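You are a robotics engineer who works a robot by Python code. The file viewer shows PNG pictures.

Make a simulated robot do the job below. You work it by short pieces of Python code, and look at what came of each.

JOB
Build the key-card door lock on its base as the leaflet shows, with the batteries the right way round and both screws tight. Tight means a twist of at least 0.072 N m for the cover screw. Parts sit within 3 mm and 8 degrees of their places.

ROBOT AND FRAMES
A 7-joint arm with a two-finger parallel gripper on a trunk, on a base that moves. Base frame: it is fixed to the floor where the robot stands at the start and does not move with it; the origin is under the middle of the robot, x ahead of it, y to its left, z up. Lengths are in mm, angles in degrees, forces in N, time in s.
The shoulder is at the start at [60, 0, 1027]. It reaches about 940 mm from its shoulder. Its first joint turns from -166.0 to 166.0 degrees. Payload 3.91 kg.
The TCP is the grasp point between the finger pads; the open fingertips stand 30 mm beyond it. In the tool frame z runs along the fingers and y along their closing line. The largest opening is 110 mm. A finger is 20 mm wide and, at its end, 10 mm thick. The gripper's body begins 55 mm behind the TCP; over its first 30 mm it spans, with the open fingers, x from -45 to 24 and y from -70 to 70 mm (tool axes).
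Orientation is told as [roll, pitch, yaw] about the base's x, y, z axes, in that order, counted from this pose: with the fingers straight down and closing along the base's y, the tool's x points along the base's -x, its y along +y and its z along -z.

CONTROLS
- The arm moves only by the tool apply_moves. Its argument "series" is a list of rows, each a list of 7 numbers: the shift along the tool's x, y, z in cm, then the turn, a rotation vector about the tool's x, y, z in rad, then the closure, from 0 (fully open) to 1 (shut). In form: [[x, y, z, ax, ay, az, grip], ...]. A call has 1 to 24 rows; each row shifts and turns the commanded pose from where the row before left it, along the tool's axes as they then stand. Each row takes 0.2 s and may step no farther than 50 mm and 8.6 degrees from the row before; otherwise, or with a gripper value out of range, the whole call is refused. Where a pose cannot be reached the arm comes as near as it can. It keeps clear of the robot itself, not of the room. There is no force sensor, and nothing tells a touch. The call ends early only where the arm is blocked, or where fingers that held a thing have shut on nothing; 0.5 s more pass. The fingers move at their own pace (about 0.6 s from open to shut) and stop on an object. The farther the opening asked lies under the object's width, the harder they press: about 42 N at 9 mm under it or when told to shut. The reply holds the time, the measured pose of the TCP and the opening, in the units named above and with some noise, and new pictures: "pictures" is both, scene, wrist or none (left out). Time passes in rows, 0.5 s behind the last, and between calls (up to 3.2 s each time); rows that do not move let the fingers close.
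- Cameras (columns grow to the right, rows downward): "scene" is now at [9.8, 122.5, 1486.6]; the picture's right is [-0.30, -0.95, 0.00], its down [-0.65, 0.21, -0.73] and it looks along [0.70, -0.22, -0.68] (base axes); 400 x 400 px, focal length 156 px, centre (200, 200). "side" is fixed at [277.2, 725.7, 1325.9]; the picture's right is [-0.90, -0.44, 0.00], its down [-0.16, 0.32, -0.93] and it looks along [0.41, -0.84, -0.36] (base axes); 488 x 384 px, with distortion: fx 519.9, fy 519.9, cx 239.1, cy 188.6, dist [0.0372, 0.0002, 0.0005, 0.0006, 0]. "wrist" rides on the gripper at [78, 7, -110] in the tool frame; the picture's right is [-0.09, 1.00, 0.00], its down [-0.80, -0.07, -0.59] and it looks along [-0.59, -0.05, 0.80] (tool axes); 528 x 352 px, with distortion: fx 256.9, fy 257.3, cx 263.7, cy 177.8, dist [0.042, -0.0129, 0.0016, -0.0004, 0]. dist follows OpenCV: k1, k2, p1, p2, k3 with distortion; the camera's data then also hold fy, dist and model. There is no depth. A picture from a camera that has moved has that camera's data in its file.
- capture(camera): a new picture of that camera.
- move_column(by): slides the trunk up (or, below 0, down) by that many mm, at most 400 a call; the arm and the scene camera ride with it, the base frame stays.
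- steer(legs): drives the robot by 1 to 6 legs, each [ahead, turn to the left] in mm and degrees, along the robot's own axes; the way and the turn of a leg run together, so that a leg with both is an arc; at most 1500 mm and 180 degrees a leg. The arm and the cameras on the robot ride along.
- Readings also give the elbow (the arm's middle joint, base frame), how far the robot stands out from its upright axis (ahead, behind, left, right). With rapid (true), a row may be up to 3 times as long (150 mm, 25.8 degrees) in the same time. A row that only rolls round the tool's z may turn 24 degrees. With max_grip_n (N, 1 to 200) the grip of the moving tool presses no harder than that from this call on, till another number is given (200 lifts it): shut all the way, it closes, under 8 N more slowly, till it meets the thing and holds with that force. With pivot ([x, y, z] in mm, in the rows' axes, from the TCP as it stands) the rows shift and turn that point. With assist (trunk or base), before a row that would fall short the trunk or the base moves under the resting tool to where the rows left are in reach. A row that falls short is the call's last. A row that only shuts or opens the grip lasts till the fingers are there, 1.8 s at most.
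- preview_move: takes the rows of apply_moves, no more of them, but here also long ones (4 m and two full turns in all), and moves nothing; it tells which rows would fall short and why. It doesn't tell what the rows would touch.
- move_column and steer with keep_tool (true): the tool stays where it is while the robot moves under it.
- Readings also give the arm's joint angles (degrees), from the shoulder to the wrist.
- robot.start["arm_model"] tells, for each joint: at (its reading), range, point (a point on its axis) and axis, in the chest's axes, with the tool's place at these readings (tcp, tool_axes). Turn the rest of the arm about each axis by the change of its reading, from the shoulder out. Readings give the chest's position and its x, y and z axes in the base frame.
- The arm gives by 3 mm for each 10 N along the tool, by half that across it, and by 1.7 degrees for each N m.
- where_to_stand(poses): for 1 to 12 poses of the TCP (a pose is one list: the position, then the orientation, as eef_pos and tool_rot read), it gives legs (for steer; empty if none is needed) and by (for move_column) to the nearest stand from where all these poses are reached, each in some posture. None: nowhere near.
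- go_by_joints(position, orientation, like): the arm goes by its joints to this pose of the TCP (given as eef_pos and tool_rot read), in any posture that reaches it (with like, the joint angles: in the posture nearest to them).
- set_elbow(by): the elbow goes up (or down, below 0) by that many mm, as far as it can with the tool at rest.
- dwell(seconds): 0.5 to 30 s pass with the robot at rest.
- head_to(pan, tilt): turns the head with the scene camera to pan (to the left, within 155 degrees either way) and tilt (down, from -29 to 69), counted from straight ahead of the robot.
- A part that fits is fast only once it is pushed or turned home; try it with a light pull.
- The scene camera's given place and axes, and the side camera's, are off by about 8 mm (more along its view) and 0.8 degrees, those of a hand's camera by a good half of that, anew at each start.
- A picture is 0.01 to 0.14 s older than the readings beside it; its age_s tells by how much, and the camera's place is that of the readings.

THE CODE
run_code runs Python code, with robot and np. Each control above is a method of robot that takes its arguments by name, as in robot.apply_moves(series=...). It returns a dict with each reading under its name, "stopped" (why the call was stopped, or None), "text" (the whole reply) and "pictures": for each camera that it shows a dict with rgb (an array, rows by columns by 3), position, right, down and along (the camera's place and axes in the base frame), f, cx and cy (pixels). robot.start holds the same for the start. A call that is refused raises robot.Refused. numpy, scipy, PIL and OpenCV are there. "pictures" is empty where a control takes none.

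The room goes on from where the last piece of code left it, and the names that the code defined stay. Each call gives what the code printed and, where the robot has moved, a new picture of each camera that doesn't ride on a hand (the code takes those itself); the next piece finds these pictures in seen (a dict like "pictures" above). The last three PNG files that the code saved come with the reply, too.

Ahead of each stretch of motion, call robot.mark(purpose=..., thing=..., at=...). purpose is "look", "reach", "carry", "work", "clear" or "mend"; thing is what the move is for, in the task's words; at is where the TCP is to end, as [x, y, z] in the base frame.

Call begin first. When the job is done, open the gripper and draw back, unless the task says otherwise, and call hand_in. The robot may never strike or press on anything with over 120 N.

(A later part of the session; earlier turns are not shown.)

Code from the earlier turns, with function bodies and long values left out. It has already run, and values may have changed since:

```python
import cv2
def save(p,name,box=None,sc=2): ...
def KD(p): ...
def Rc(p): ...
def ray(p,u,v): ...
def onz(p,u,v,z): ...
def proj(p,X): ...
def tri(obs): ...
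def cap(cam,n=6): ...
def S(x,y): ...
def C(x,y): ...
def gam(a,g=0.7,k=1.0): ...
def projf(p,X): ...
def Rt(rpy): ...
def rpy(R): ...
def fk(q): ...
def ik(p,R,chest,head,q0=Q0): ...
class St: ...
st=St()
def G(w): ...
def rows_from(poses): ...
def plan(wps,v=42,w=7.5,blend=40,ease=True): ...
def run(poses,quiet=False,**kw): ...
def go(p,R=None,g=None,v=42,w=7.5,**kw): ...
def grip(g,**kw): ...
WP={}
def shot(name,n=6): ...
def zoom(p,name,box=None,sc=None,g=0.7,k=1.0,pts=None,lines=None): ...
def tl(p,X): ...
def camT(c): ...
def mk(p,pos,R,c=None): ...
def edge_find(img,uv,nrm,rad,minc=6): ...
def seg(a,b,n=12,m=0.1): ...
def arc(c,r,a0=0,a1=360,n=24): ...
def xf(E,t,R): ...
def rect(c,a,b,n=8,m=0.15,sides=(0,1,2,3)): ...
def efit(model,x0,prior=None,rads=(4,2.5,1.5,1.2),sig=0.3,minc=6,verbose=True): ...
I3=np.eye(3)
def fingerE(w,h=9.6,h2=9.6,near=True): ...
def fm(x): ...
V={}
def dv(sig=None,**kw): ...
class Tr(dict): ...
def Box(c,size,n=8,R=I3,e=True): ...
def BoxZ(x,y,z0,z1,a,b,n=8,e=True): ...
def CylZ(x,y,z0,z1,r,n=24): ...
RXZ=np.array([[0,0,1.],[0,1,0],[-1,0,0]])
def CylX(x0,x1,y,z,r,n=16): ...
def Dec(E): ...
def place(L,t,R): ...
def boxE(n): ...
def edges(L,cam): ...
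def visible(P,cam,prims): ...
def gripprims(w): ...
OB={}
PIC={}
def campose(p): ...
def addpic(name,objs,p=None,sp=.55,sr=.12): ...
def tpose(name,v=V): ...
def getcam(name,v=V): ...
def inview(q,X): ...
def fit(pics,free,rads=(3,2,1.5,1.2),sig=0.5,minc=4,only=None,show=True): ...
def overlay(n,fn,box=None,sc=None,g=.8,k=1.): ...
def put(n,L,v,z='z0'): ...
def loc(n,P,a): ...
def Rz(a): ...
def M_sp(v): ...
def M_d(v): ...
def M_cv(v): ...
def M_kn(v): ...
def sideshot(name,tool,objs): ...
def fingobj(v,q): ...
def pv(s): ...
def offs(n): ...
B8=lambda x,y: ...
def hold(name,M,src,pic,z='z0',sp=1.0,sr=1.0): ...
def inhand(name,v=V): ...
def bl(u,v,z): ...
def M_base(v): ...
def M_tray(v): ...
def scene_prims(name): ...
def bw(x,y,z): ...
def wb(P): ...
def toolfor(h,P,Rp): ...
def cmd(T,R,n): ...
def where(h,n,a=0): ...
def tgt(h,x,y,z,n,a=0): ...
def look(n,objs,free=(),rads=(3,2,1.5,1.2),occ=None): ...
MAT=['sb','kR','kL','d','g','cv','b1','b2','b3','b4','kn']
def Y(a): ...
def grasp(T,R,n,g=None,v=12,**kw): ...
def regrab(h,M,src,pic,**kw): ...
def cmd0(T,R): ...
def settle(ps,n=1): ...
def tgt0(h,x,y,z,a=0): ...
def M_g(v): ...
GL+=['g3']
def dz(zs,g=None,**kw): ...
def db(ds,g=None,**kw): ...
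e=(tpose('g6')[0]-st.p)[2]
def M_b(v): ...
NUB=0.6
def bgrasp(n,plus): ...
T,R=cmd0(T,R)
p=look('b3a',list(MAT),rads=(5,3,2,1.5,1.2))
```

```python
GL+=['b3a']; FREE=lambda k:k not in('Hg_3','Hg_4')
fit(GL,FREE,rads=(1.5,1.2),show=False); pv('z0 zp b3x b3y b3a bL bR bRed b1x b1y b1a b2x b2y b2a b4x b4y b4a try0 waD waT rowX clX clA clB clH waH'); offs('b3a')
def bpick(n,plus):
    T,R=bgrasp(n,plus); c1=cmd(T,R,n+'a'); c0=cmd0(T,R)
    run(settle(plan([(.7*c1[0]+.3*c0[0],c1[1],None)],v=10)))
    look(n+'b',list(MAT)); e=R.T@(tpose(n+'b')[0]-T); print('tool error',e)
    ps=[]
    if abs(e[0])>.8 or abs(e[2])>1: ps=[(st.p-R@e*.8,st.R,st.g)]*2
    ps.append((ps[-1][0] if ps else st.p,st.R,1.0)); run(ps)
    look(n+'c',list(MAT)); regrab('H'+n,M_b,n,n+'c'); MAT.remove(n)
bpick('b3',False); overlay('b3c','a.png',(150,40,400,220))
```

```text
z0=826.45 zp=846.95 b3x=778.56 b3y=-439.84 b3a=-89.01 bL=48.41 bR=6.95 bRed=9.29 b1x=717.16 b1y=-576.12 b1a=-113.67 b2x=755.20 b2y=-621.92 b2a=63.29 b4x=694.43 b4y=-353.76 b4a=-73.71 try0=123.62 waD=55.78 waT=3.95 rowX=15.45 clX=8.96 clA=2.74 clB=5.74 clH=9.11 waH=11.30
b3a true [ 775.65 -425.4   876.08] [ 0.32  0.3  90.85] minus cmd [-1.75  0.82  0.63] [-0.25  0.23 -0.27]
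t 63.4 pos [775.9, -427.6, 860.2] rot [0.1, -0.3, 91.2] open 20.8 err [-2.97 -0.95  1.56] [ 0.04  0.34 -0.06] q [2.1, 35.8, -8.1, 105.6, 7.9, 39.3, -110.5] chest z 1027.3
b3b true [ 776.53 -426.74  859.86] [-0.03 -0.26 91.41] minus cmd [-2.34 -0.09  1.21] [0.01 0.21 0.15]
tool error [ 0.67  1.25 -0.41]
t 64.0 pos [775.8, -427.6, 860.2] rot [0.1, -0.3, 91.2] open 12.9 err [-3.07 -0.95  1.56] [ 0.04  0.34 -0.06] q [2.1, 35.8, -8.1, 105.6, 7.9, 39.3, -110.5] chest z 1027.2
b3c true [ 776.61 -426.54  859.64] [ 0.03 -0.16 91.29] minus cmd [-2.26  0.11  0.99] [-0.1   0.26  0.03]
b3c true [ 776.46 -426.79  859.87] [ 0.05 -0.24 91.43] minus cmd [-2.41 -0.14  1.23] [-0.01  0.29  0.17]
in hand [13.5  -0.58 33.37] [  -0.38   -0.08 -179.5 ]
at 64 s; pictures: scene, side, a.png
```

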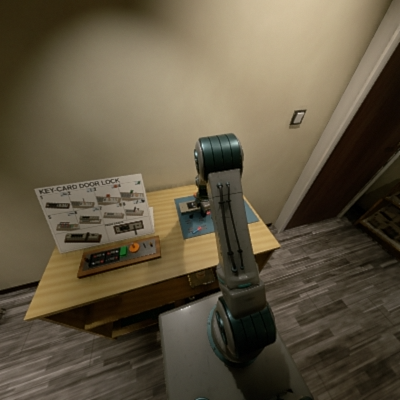

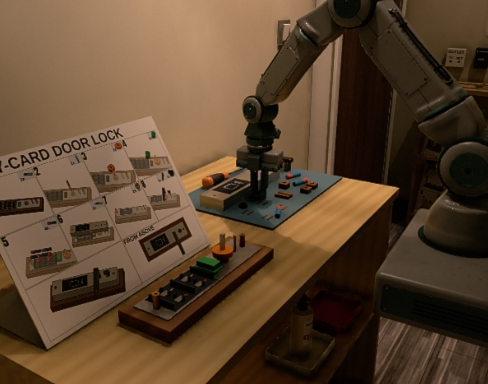

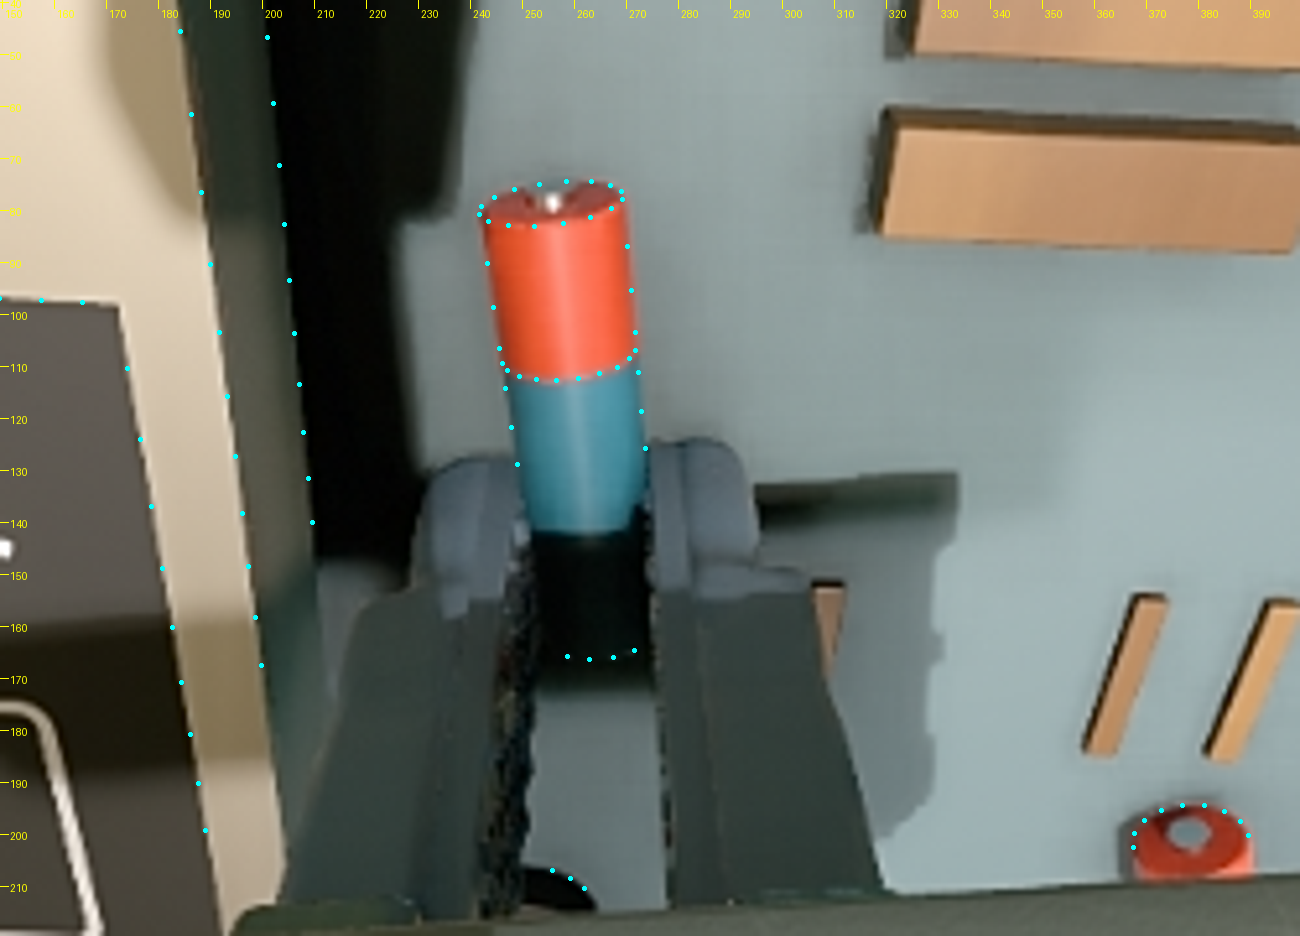

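```python
BAS=['base','tray','D','G']
def bay(row,col):   # row -1 front, +1 back ; col -1 right, +1 left
    return row*V['rowX'],V['try0']+col*V['waD']/2-row*NUB,90*row
def bcarry(n,row,col):
    x,y,a=bay(row,col); T,R=tgt0('H'+n,x,y,13.5,a)
    robot.mark(purpose='carry',thing='battery',at=(T-[0,0,12]).tolist())
    run(settle(plan([(st.p+[0,0,100],None,None),(T+[0,0,66],R,None),(T,R,None)],blend=32,w=8.3)))
    p=look(n+'d',BAS+['H'+n],rads=(5,3,2,1.5,1.2),occ=['S']); fit([n+'d'],['H'+n+'_0','H'+n+'_1','H'+n+'_5'],rads=(1.5,1.2),show=False)
    where('H'+n,n+'d',a); print('want',x,y,'TCP',wb(tpose(n+'d')[0])); overlay(n+'d','a.png',(100,0,420,220),g=.6)
bcarry('b3',-1,1); zoom(WP['b3d'],'b.png',(170,50,330,180),g=.5)
```

```text
t 68.4 pos [694.8, 106.8, 892.0] rot [0.4, -0.2, 82.8] open 12.8 err [-1.79  0.87 -0.68] [ 0.05  0.27 -0.06] q [-52.1, 43.0, -2.7, 84.2, 2.7, 52.9, -38.6] chest z 1026.9
b3d true [696.56 106.46 891.54] [ 0.19 -0.07 82.74] minus cmd [-0.03  0.53 -1.14] [-0.11  0.08 -0.11]
Hb3 in base coords [-15.93 152.35  11.2 ] rot [-0.18  0.14 -0.85]
want -15.447741026842033 152.1129181087894 TCP [-16.35 165.85  44.59]
at 68 s; pictures: scene, side, a.png, b.png
```

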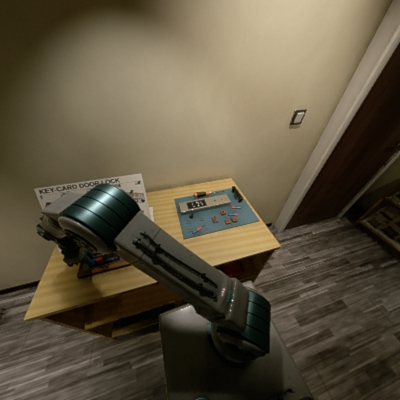

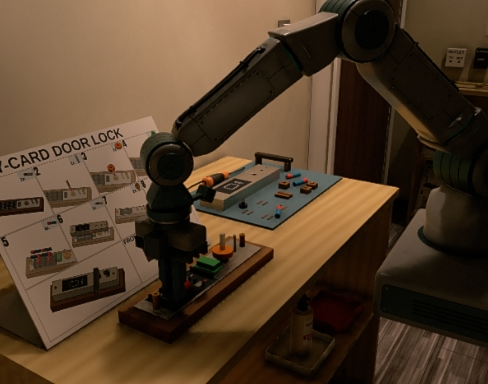

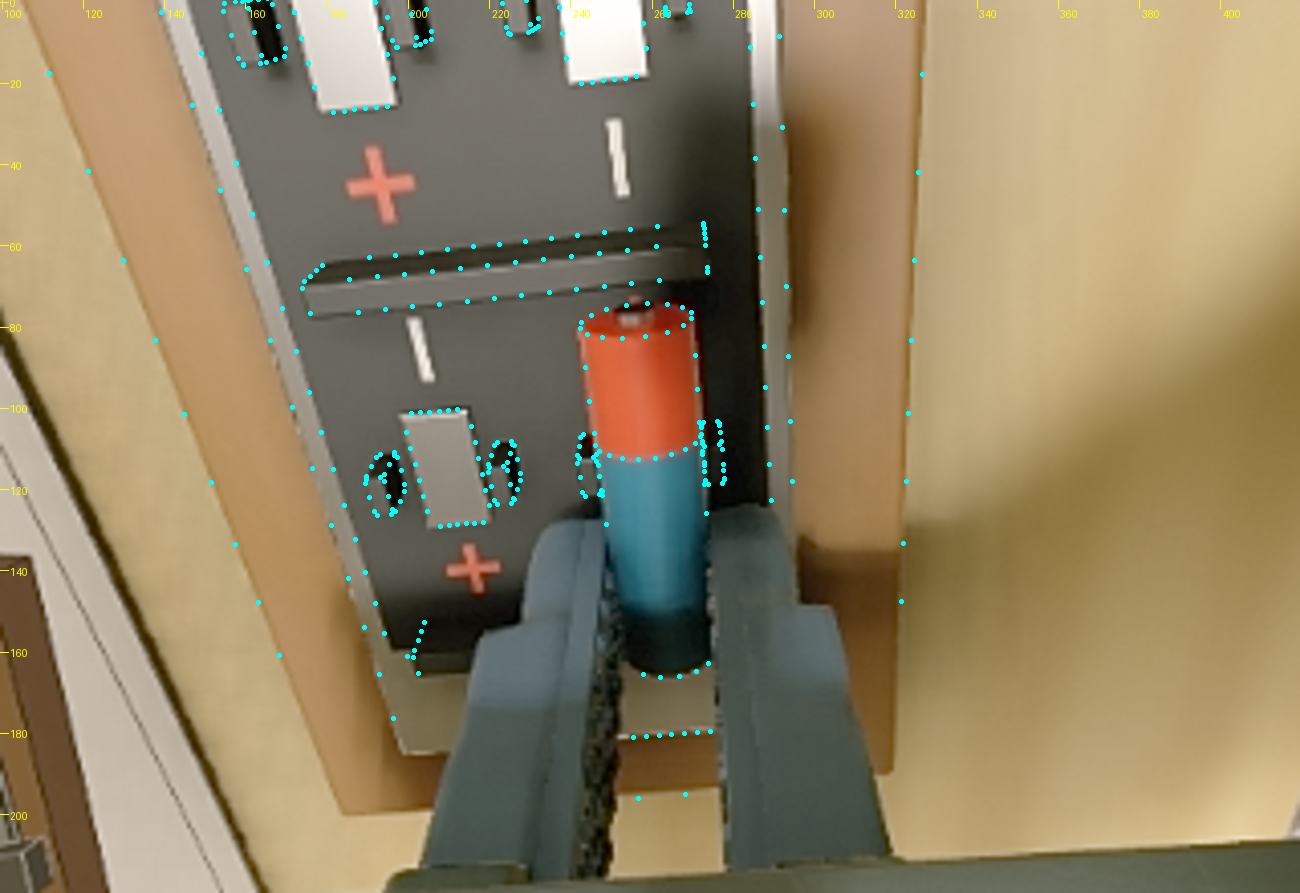

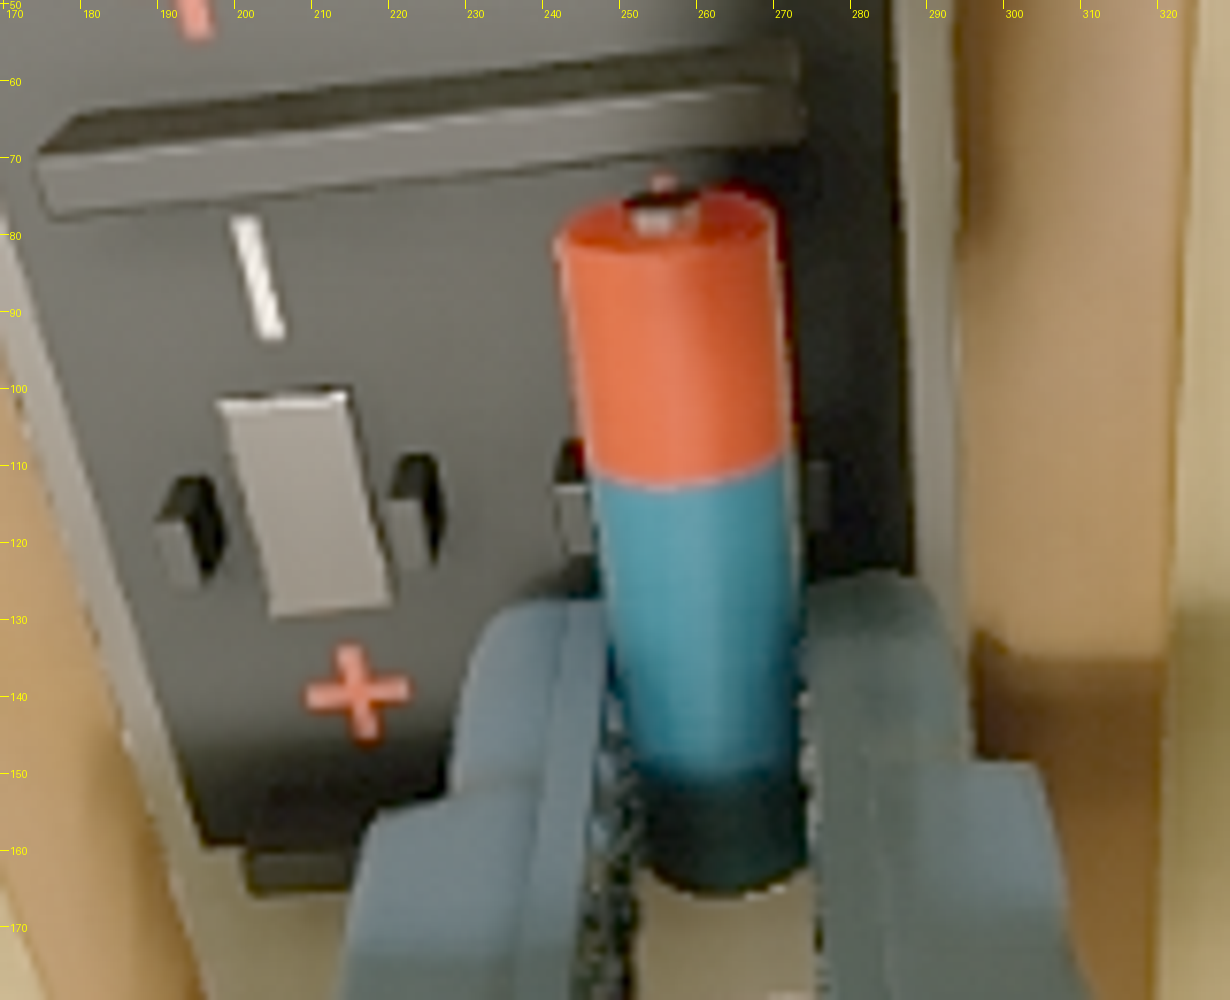

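```python
def bins(n,row,col,zs=(10,8,6,4,2,0)):
    x,y,a=bay(row,col)
    robot.mark(purpose='work',thing='battery',at=tgt('H'+n,x,y,1,n+'d',a)[0].tolist())
    run([(*tgt('H'+n,x,y,z,n+'d',a),1.0) for z in zs])
    p=look(n+'e',BAS+['H'+n],occ=['S']); return where('H'+n,n+'e',a)
bins('b3',-1,1); overlay('b3e','a.png',(170,50,340,200),g=.6)
```

```text
t 69.8 pos [697.1, 106.3, 886.0] rot [0.3, 0.0, 83.5] open 12.8 err [0.35 0.74 4.48] [-0.32  0.36 -0.21] q [-51.9, 43.6, -2.4, 84.1, 2.5, 52.4, -39.2] chest z 1027.3
b3e true [696.78 106.3  886.62] [ 0.03  0.01 83.48] minus cmd [0.03 0.74 5.1 ] [-0.36  0.09 -0.23]
Hb3 in base coords [-15.43 152.18   6.3 ] rot [-0.25 -0.02 -0.11]
at 70 s; pictures: scene, side, a.png
```

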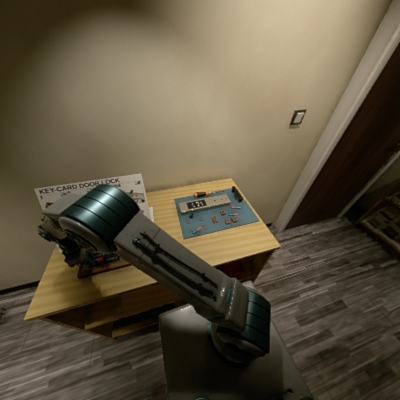

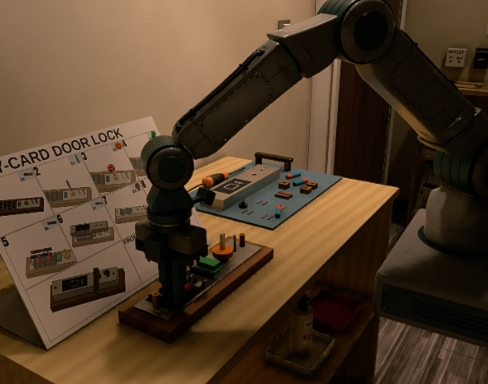

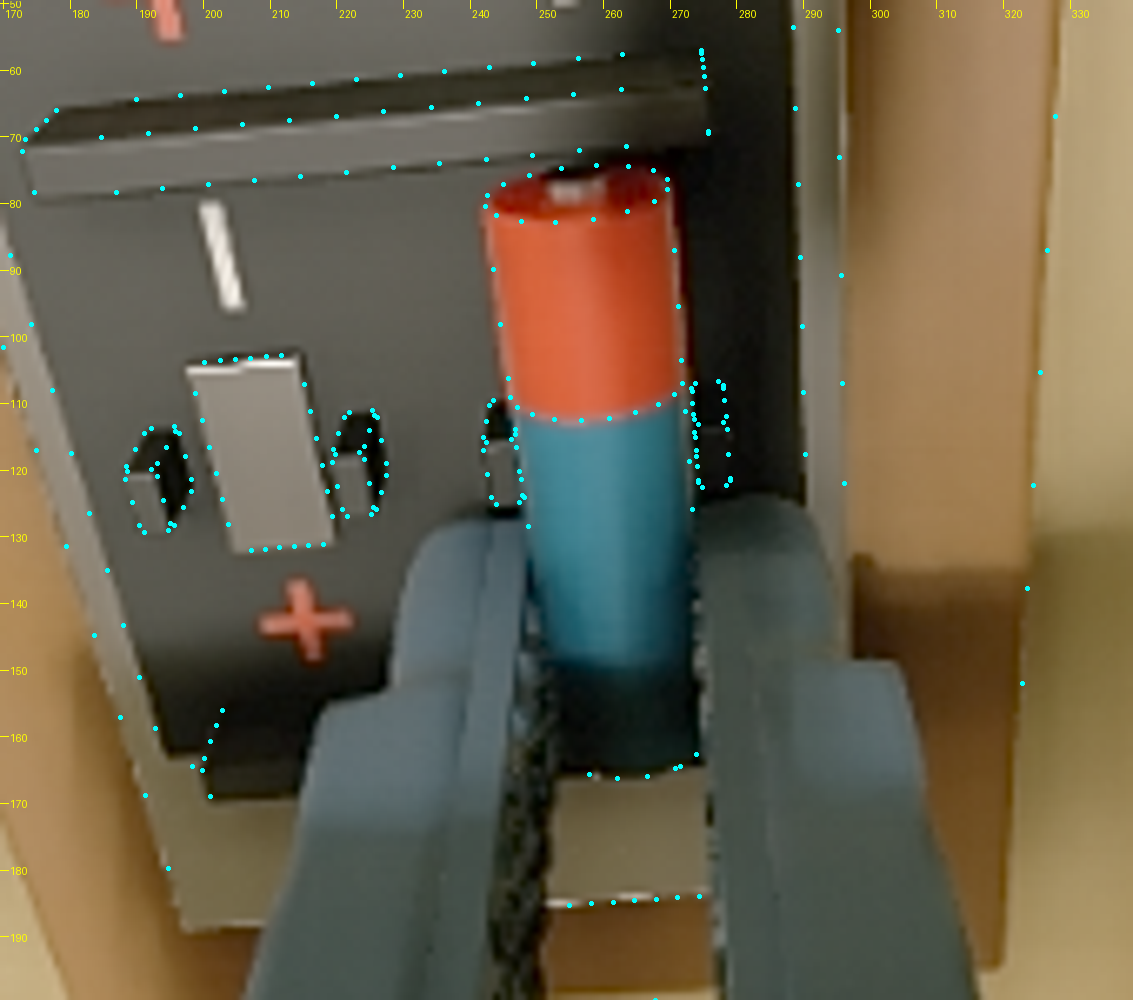

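```python
dz([-1.5,-3]); p=look('b3f',BAS+['Hb3'],occ=['S']); where('Hb3','b3f',-90); zoom(p,'a.png',(220,60,300,180),g=.5)
```

```text
t 70.5 pos [696.7, 107.1, 883.4] rot [0.3, 0.0, 83.5] open 12.8 err [-0.05  1.54  4.88] [-0.32  0.36 -0.21] q [-51.9, 43.9, -2.4, 84.2, 2.5, 52.1, -39.2] chest z 1027.2
b3f true [697.23 106.31 882.9 ] [ 0.15  0.1  83.45] minus cmd [0.48 0.76 4.38] [-0.43  0.22 -0.26]
Hb3 in base coords [-15.06 152.2    2.6 ] rot [-0.34  0.1  -0.14]
at 70 s; pictures: scene, side, a.png
```

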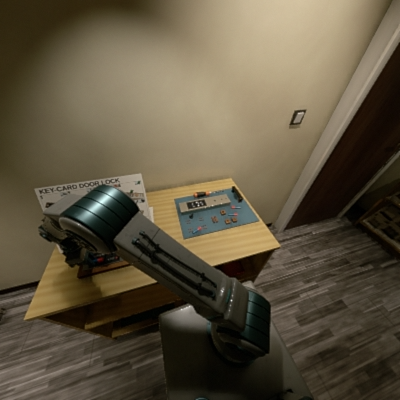

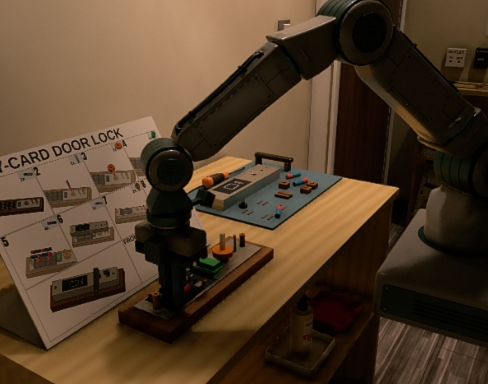

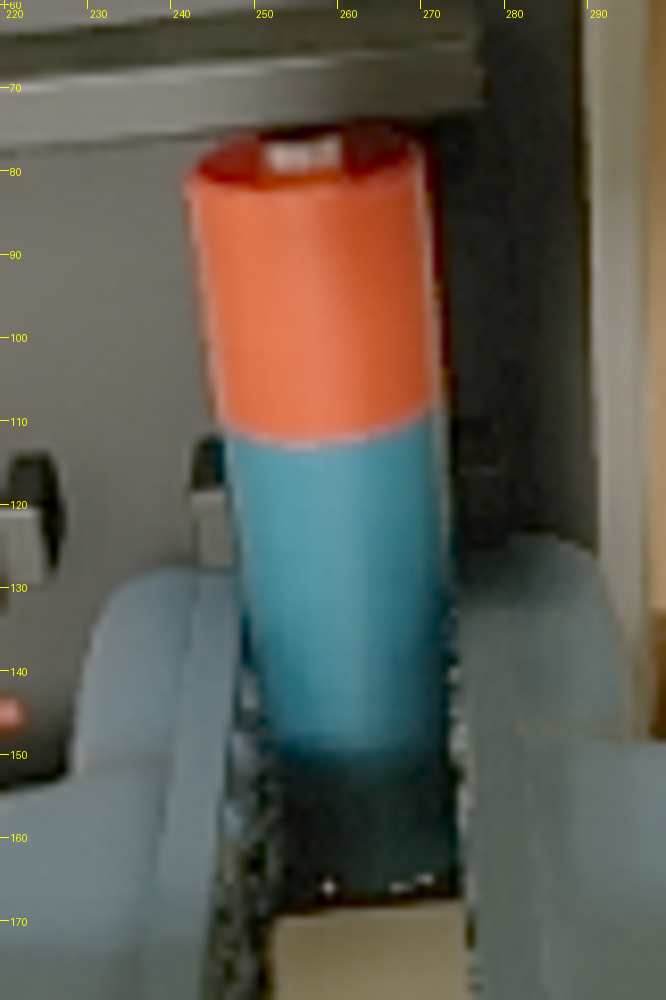

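```python
dz([-1.5,-3,-4.5,-5.5]); p=look('b3g',BAS+['Hb3'],occ=['S']); where('Hb3','b3g',-90)
e=(tpose('b3g')[0]-st.p)[2]
dz([e*.4,e-1.5,e+1.5]); p=look('b3h',BAS+['Hb3'],occ=['S']); where('Hb3','b3h',-90); overlay('b3h','a.png',(170,50,340,200),g=.6)
```

```text
t 71.4 pos [697.1, 107.6, 882.2] rot [0.0, -0.2, 83.6] open 12.8 err [0.35 2.04 9.18] [-0.16  0.04 -0.11] q [-51.9, 44.0, -2.4, 84.3, 2.4, 51.7, -39.1] chest z 1027.3
b3g true [697.18 106.26 882.04] [-0.04 -0.03 83.48] minus cmd [0.43 0.7  9.02] [-0.33  0.02 -0.23]
Hb3 in base coords [-15.   152.21   1.71] rot [-0.22 -0.09 -0.12]
t 72.1 pos [697.1, 107.5, 882.4] rot [0.3, -0.3, 83.4] open 12.8 err [ 0.35  1.94 -1.14] [-0.02  0.32 -0.31] q [-51.8, 43.7, -2.2, 84.6, 2.5, 51.6, -39.2] chest z 1026.2
b3h true [697.36 108.69 881.9 ] [-0.    0.27 83.55] minus cmd [ 0.61  3.14 -1.64] [-0.63  0.08 -0.16]
Hb3 in base coords [-15.1  154.47   1.64] rot [-0.52 -0.06 -0.04]
at 72 s; pictures: scene, side, a.png
```

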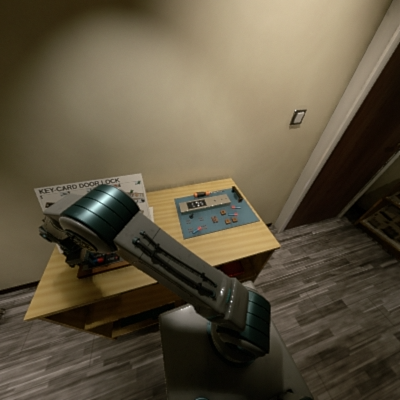

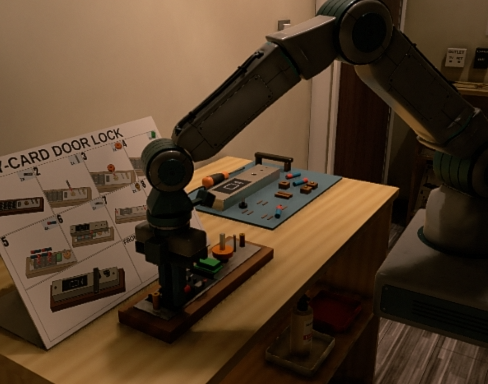

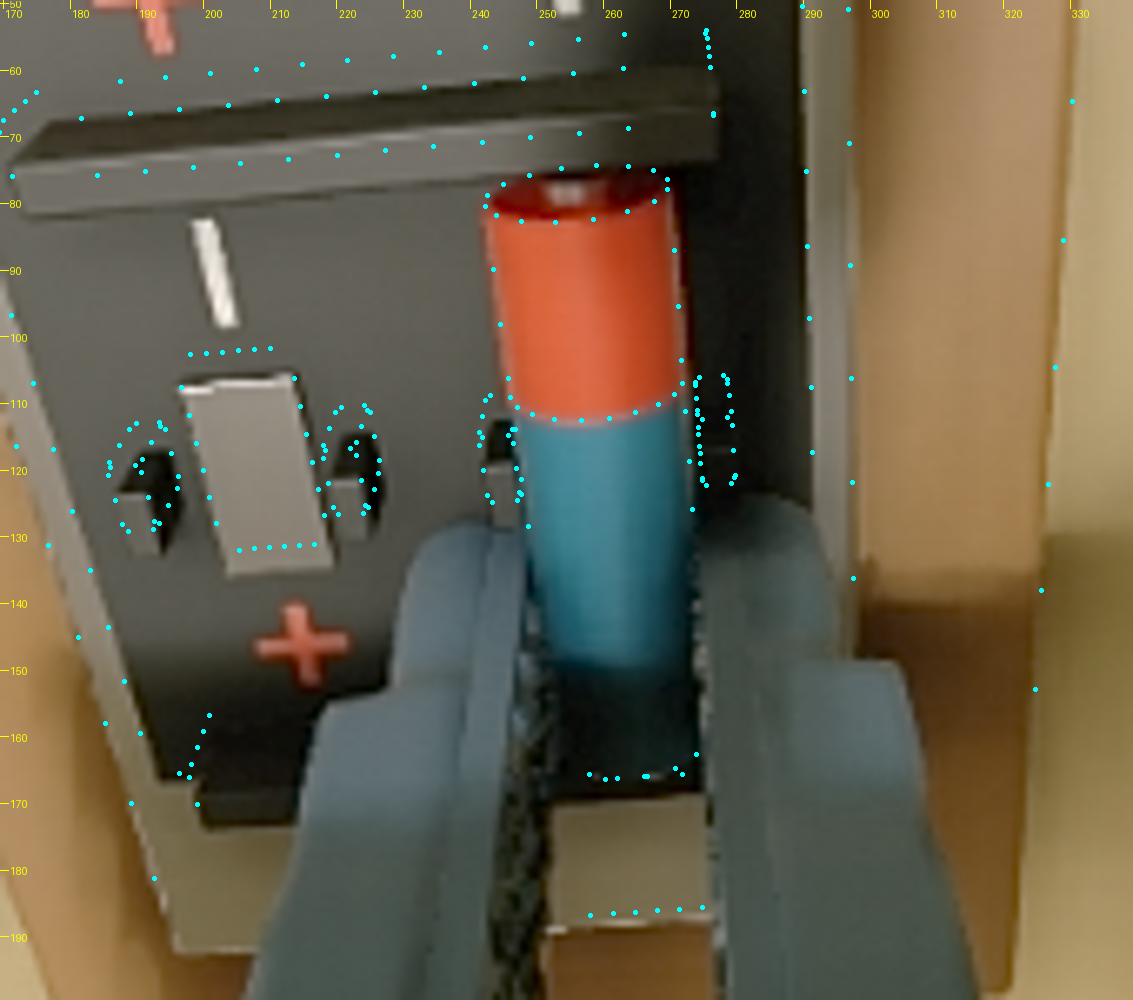

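```python
from scipy.ndimage import gaussian_filter
def coarse(n,objs,keys,rng=4,step=.4):
    q,pr=scene_prims(n); im=q['rgb']
    gx=gaussian_filter(im,(.7,.7,0),order=(0,1,0));gy=gaussian_filter(im,(.7,.7,0),order=(1,0,0))
    def pts():
        q=getcam(n); E=np.concatenate([edges(OB[o](V,q),q['position']) for o in objs]); return q,E,projf(q,E[:,0])
    q,E,uv=pts(); ok=visible(E[:,0],q['position'],pr)&inview(q,E[:,0])&(uv[:,0]>6)&(uv[:,1]>6)&(uv[:,0]<im.shape[1]-7)
    t=projf(q,E[:,0]+.05*E[:,1])-uv; t/=np.linalg.norm(t,axis=1)[:,None]+1e-12; nr=np.stack([-t[:,1],t[:,0]],1)[ok]
    J=[]
    for k in keys: V[k]+=.1; J.append((pts()[2]-uv)[ok]/.1); V[k]-=.1
    g=np.arange(-rng,rng+.01,step); A,B=[m.ravel() for m in np.meshgrid(g,g)]
    P=(uv[ok][None]+A[:,None,None]*J[0]+B[:,None,None]*J[1]).astype(np.float32)
    S=cv2.remap(gx.astype(np.float32),P[...,0],P[...,1],cv2.INTER_LINEAR)*nr[None,:,0,None]+cv2.remap(gy.astype(np.float32),P[...,0],P[...,1],cv2.INTER_LINEAR)*nr[None,:,1,None]
    s=np.sqrt(np.linalg.norm(S,axis=-1)).sum(1); j=s.argmax(); V[keys[0]]+=A[j]; V[keys[1]]+=B[j]
def look(n,objs,free=(),rads=(2.5,1.8,1.2),occ=None,new=True):
    p=shot(n) if new else WP[n]
    addpic(n,list(objs),sp=1.2,sr=.15); p['p0']=(campose(p)[0]+p['mp'])/2
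    if occ: PIC[n]['occ']=occ
    coarse(n,[o for o in objs if o[0]!='H'],[n+'_0',n+'_1'])
    fit([n],[n+'_*']+list(free),rads=[r for r in rads if r<=3],show=False); offs(n); return p
look('b3h',BAS+['Hb3'],occ=['S'],new=False); P=where('Hb3','b3h',-90)
def addbat(n,row,col):
    x,y,a=bay(row,col); dv(.7,**{'P'+n+'x':x,'P'+n+'y':y}); OB['P'+n]=lambda v,q:put('B',place(M_b(v),[v['P'+n+'x'],v['P'+n+'y'],1.7],Rz(a)),v,'zp'); BAS.append('P'+n)
addbat('b3',-1,1)
def bnext(n,plus,name):
    robot.mark(purpose='clear',thing='battery',at=(st.p+[0,0,75]).tolist())
    run([(st.p-[0,0,1.5],st.R,G(18.5))]*3)
    T,R=bgrasp(n,plus)
    robot.mark(purpose='reach',thing=name,at=T.tolist())
    T,R=cmd0(T,R)
    run(settle(plan([(st.p+[0,0,78],None,None),(T+[0,0,85],R,G(22)),(T+[0,0,17],None,None)],blend=25,w=8.4)))
    look(n+'a',list(MAT)); overlay(n+'a','a.png',(0,0,528,240))
if P[2]<2.2: bnext('b1',False,'second battery')
```

```text
b3h true [697.22 106.08 882.16] [ 0.15 -0.22 83.53] minus cmd [ 0.47  0.52 -1.38] [-0.12  0.18 -0.17]
Hb3 in base coords [-15.03 152.14   1.79] rot [-0.03  0.1  -0.06]
t 72.8 pos [696.9, 104.9, 883.4] rot [0.4, -0.4, 83.6] open 18.6 err [ 0.15 -0.66  1.36] [ 0.09  0.41 -0.1 ] q [-51.7, 43.6, -2.2, 84.7, 2.5, 51.7, -39.3] chest z 1026.5
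t 77.6 pos [721.8, -563.7, 877.2] rot [0.3, 0.3, 66.5] open 21.6 err [-0.   -0.34  1.95] [-0.11  0.31  0.09] q [11.5, 34.7, -17.7, 105.7, 14.4, 42.0, -107.9] chest z 1027.9
b1a true [ 720.64 -562.99  877.56] [ 0.42  0.31 66.52] minus cmd [-1.16  0.37  2.31] [-0.07  0.43  0.11]
at 78 s; pictures: scene, side, a.png
```

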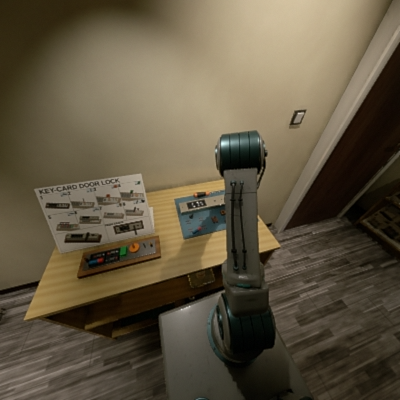

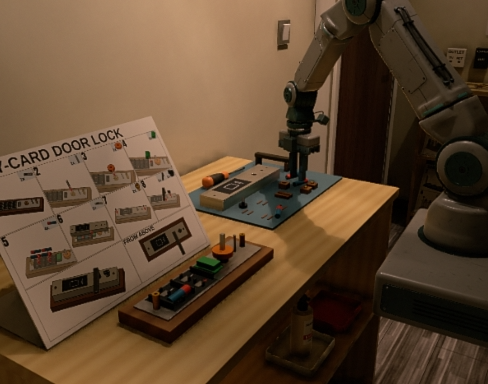

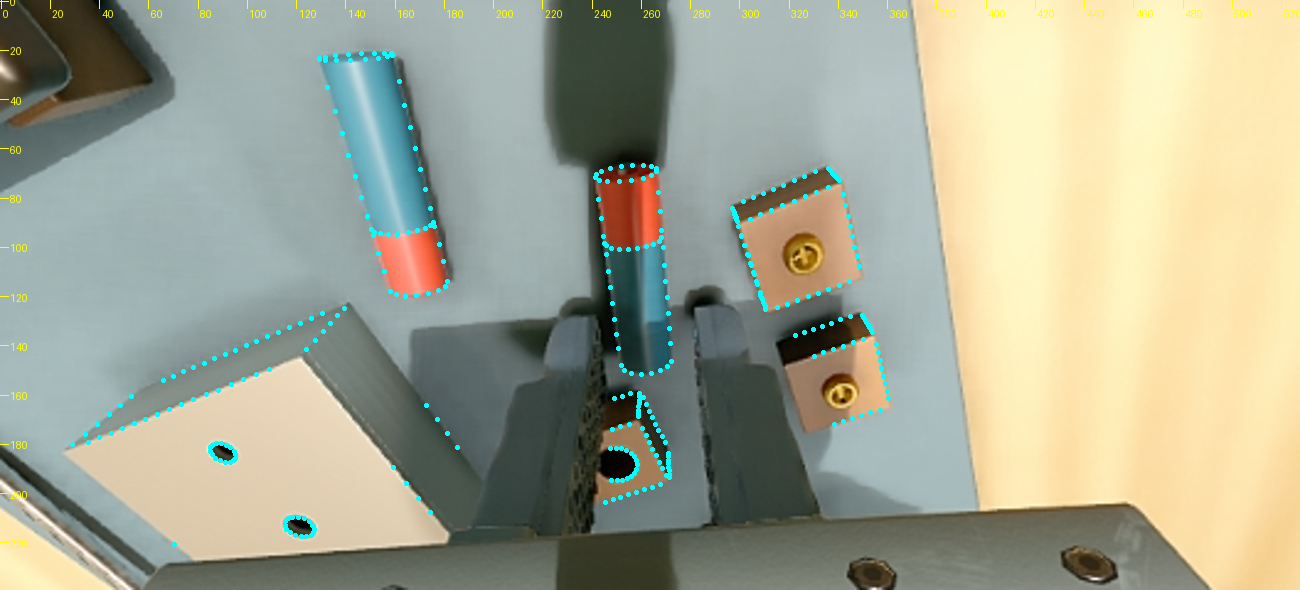

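```python
zoom(WP['b1a'],'c.png',(295,70,375,180),g=.8)
fit(['b1a'],['b1x','b1y','b1a'],rads=(1.5,1.2),show=False)
bpick('b1',False); overlay('b1c','b.png',(150,40,400,220))
if 11<st.last['opening']<15: bcarry('b1',-1,-1)
```

```text
t 78.7 pos [722.1, -562.9, 859.1] rot [-0.2, -0.1, 66.4] open 21.6 err [-0.79  0.67  1.63] [-0.05  0.21 -0.04] q [12.8, 36.4, -16.3, 106.3, 15.6, 39.2, -109.0] chest z 1027.9
b1b true [ 722.38 -562.87  859.38] [-0.22 -0.15 66.58] minus cmd [-0.51  0.7   1.91] [-0.01  0.17  0.13]
tool error [-0.45 -0.    0.07]
t 79.3 pos [722.0, -563.1, 859.1] rot [-0.2, -0.1, 66.4] open 13.0 err [-0.89  0.47  1.63] [-0.05  0.21 -0.04] q [12.8, 36.4, -16.3, 106.3, 15.6, 39.2, -109.0] chest z 1027.9
b1c true [ 721.94 -563.02  858.43] [-0.23 -0.07 66.55] minus cmd [-0.95  0.54  0.96] [-0.09  0.19  0.11]
b1c true [ 721.87 -563.03  858.43] [-0.27 -0.07 66.54] minus cmd [-1.02  0.53  0.96] [-0.11  0.16  0.09]
in hand [14.22 -0.61 31.97] [  0.11  -0.42 179.79]
t 84.1 pos [689.8, 51.3, 891.4] rot [-0.4, 0.2, 83.5] open 13.0 err [ 0.02 -0.09  0.16] [-0.23 -0.18 -0.06] q [-49.2, 37.5, -3.1, 94.9, 2.1, 47.6, -42.5] chest z 1027.4
b1d true [690.39  51.25 891.21] [-0.65  0.5  83.4 ] minus cmd [ 0.61 -0.14 -0.03] [-0.56 -0.4  -0.16]
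Hb1 in base coords [-15.07  95.89  12.42] rot [-0.56 -0.39 -0.85]
want -15.447741026842033 96.33706857556223 TCP [-16.02 110.3   44.26]
at 84 s; pictures: scene, side, c.png, b.png, a.png
```

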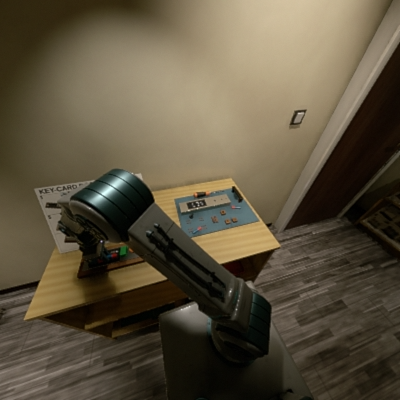

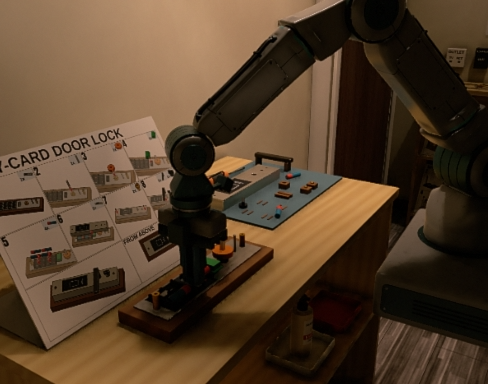

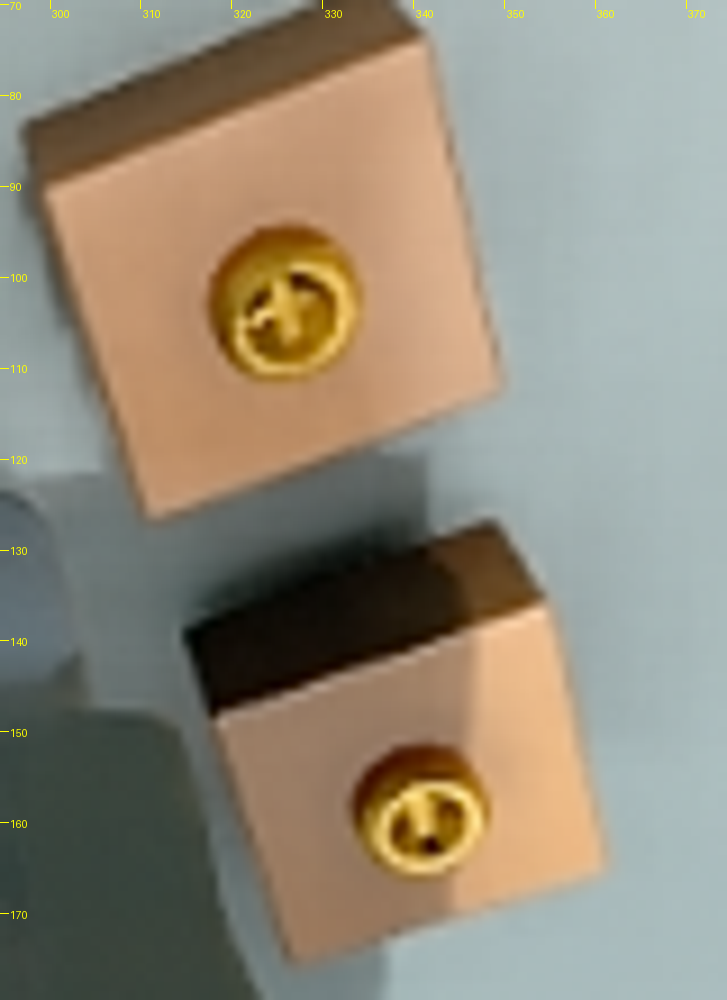

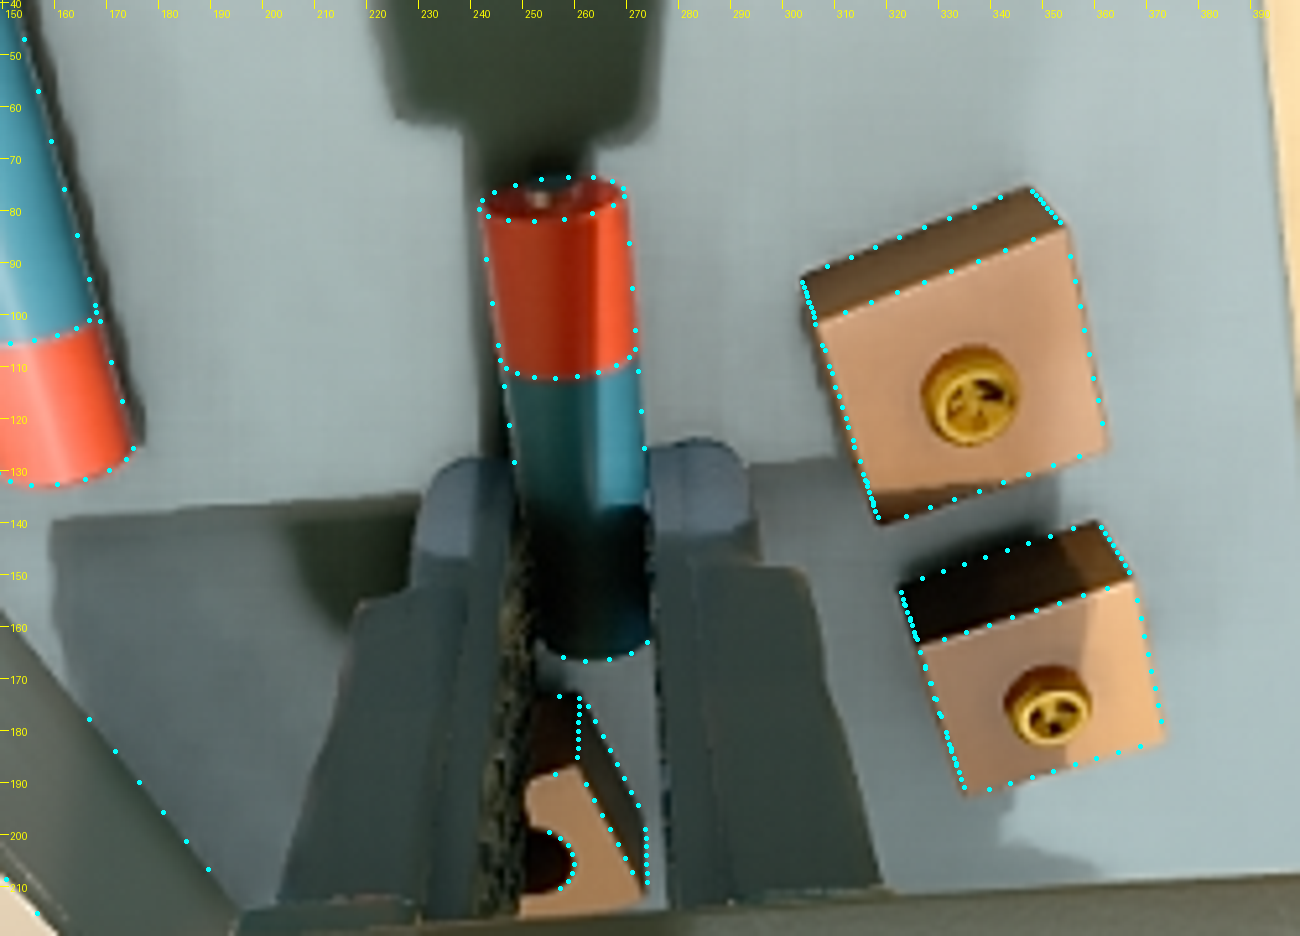

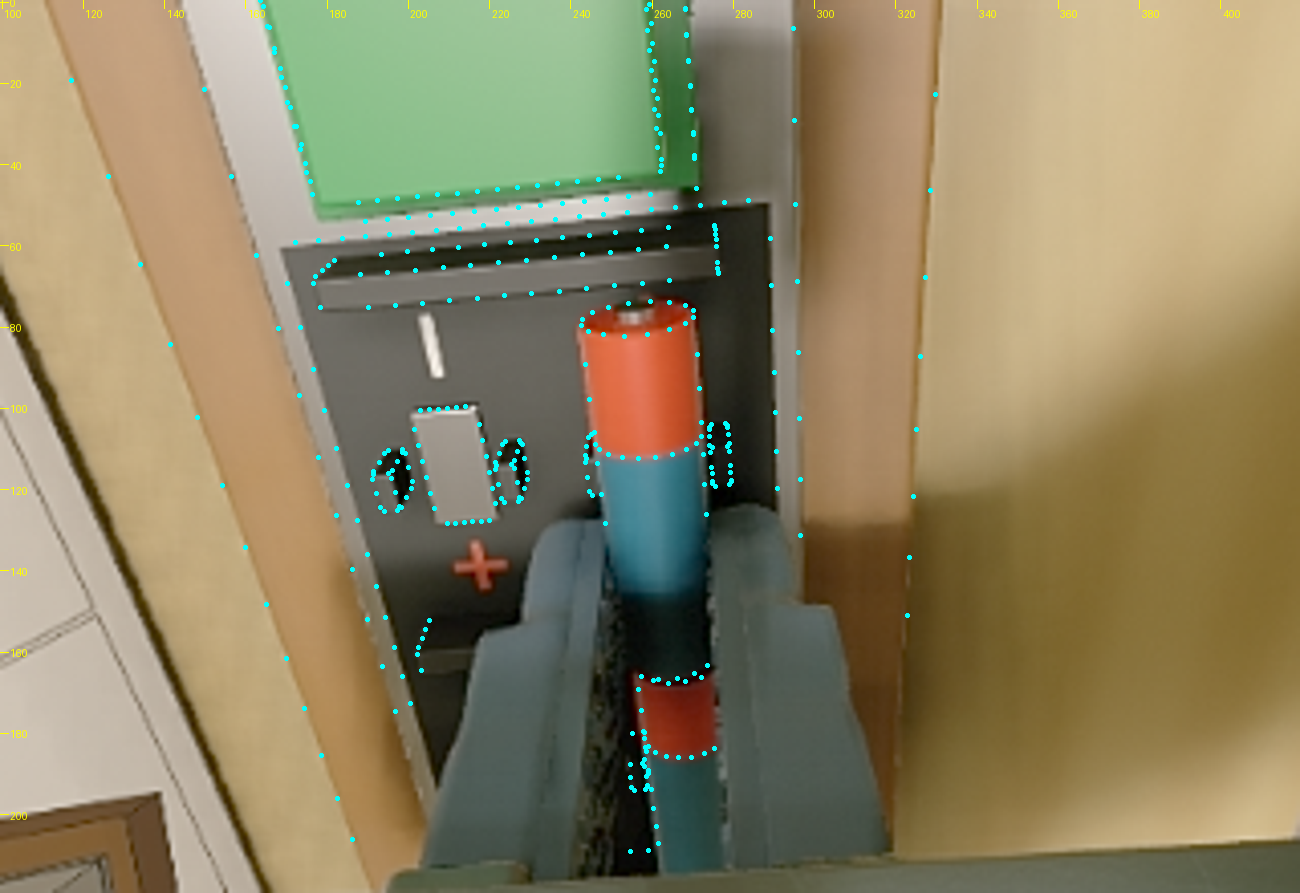

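```python
def bseat(n,row,col):
    a=bay(row,col)[2]
    P=bins(n,row,col,zs=(10.5,8.5,6,3.5,1,-1.5,-3.5))
    if P[2]>5: overlay(n+'e','a.png',(170,50,340,200),g=.6); return False
    dz([-2,-4,-5]); look(n+'g',BAS+['H'+n],occ=['S']); P1=where('H'+n,n+'g',a)
    e=(tpose(n+'g')[0]-st.p)[2]; e0=(tpose(n+'d')[0]-WP[n+'d']['cp'])[2]
    dz([e*.4,e-e0-1,e-e0+1.3]); look(n+'h',BAS+['H'+n],occ=['S']); P2=where('H'+n,n+'h',a); overlay(n+'h','b.png',(170,50,340,200),g=.6)
    return P1[2]<3.3 and P2[2]-P1[2]<.5
ok=bseat('b1',-1,-1); print(ok)
```

```text
t 85.6 pos [689.1, 50.8, 882.4] rot [0.0, -0.5, 84.2] open 13.0 err [-0.32 -0.76  6.93] [-0.1  -0.17 -0.21] q [-48.5, 38.4, -2.3, 95.5, 2.4, 45.8, -43.6] chest z 1027.5
b1e true [689.69  51.52 880.72] [-0.4  -0.13 84.11] minus cmd [ 0.27 -0.04  5.26] [-0.5  -0.53 -0.3 ]
Hb1 in base coords [-15.76  96.43   1.77] rot [ 0.07 -0.13 -0.14]
t 86.4 pos [689.1, 50.8, 882.0] rot [-0.1, -0.5, 84.2] open 13.0 err [-0.32 -0.76 11.53] [-0.11 -0.27 -0.21] q [-48.5, 38.6, -2.3, 95.3, 2.4, 45.8, -43.6] chest z 1026.8
b1g true [689.65  51.52 880.43] [-0.47 -0.18 84.17] minus cmd [ 0.23 -0.04  9.97] [-0.46 -0.61 -0.24]
Hb1 in base coords [-15.74  96.46   1.47] rot [ 0.12 -0.2  -0.08]
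t 87.2 pos [689.3, 50.8, 882.2] rot [0.4, -0.5, 84.3] open 13.0 err [-0.12 -0.76  0.44] [-0.06  0.22 -0.1 ] q [-48.3, 38.3, -2.1, 95.5, 2.5, 46.0, -43.7] chest z 1026.5
b1h true [689.82  51.47 880.5 ] [-0.14 -0.21 84.16] minus cmd [ 0.39 -0.09 -1.26] [-0.4  -0.29 -0.24]
Hb1 in base coords [-15.76  96.44   1.52] rot [ 0.15  0.13 -0.08]
True
at 87 s; pictures: scene, side, b.png
```

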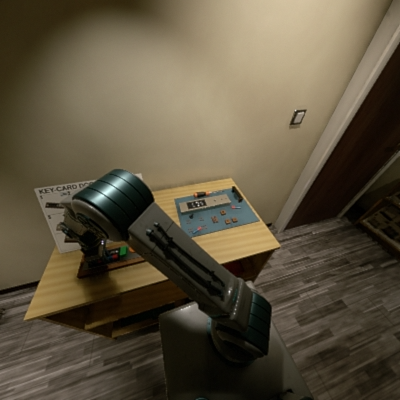

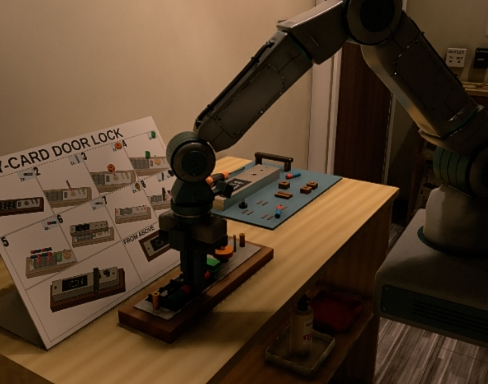

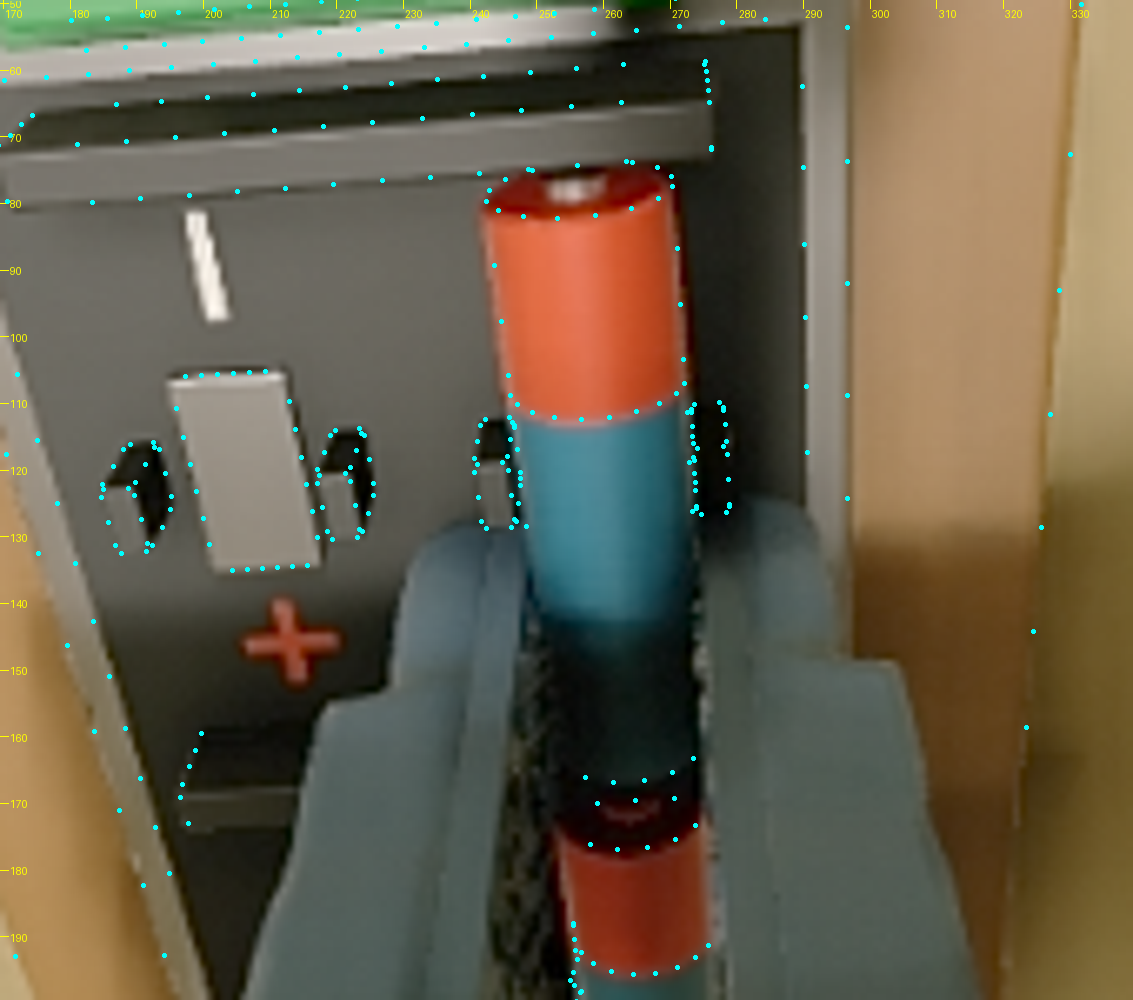

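```python
addbat('b1',-1,-1)
GL+=['b1a']; fit(GL,FREE,rads=(1.5,1.2),show=False); pv('z0 zp b2x b2y b2a')
bnext('b2',True,'third battery')
```

```text
z0=826.17 zp=846.85 b2x=755.13 b2y=-621.77 b2a=63.32
t 87.9 pos [688.0, 52.2, 882.0] rot [0.4, -0.6, 84.3] open 18.4 err [-1.42  0.64  1.74] [ 0.04  0.22 -0.1 ] q [-48.2, 38.2, -2.0, 95.4, 2.5, 46.2, -43.7] chest z 1026.9
t 92.6 pos [759.7, -608.9, 877.3] rot [0.0, 0.3, 63.3] open 21.9 err [-1.28 -0.68  2.33] [-0.22  0.05 -0.1 ] q [16.0, 40.8, -16.1, 93.3, 13.7, 47.8, -105.3] chest z 1026.4
b2a true [ 759.28 -608.13  877.08] [-0.02  0.35 63.34] minus cmd [-1.7   0.1   2.11] [-0.28  0.06 -0.06]
at 93 s; pictures: scene, side, a.png
```

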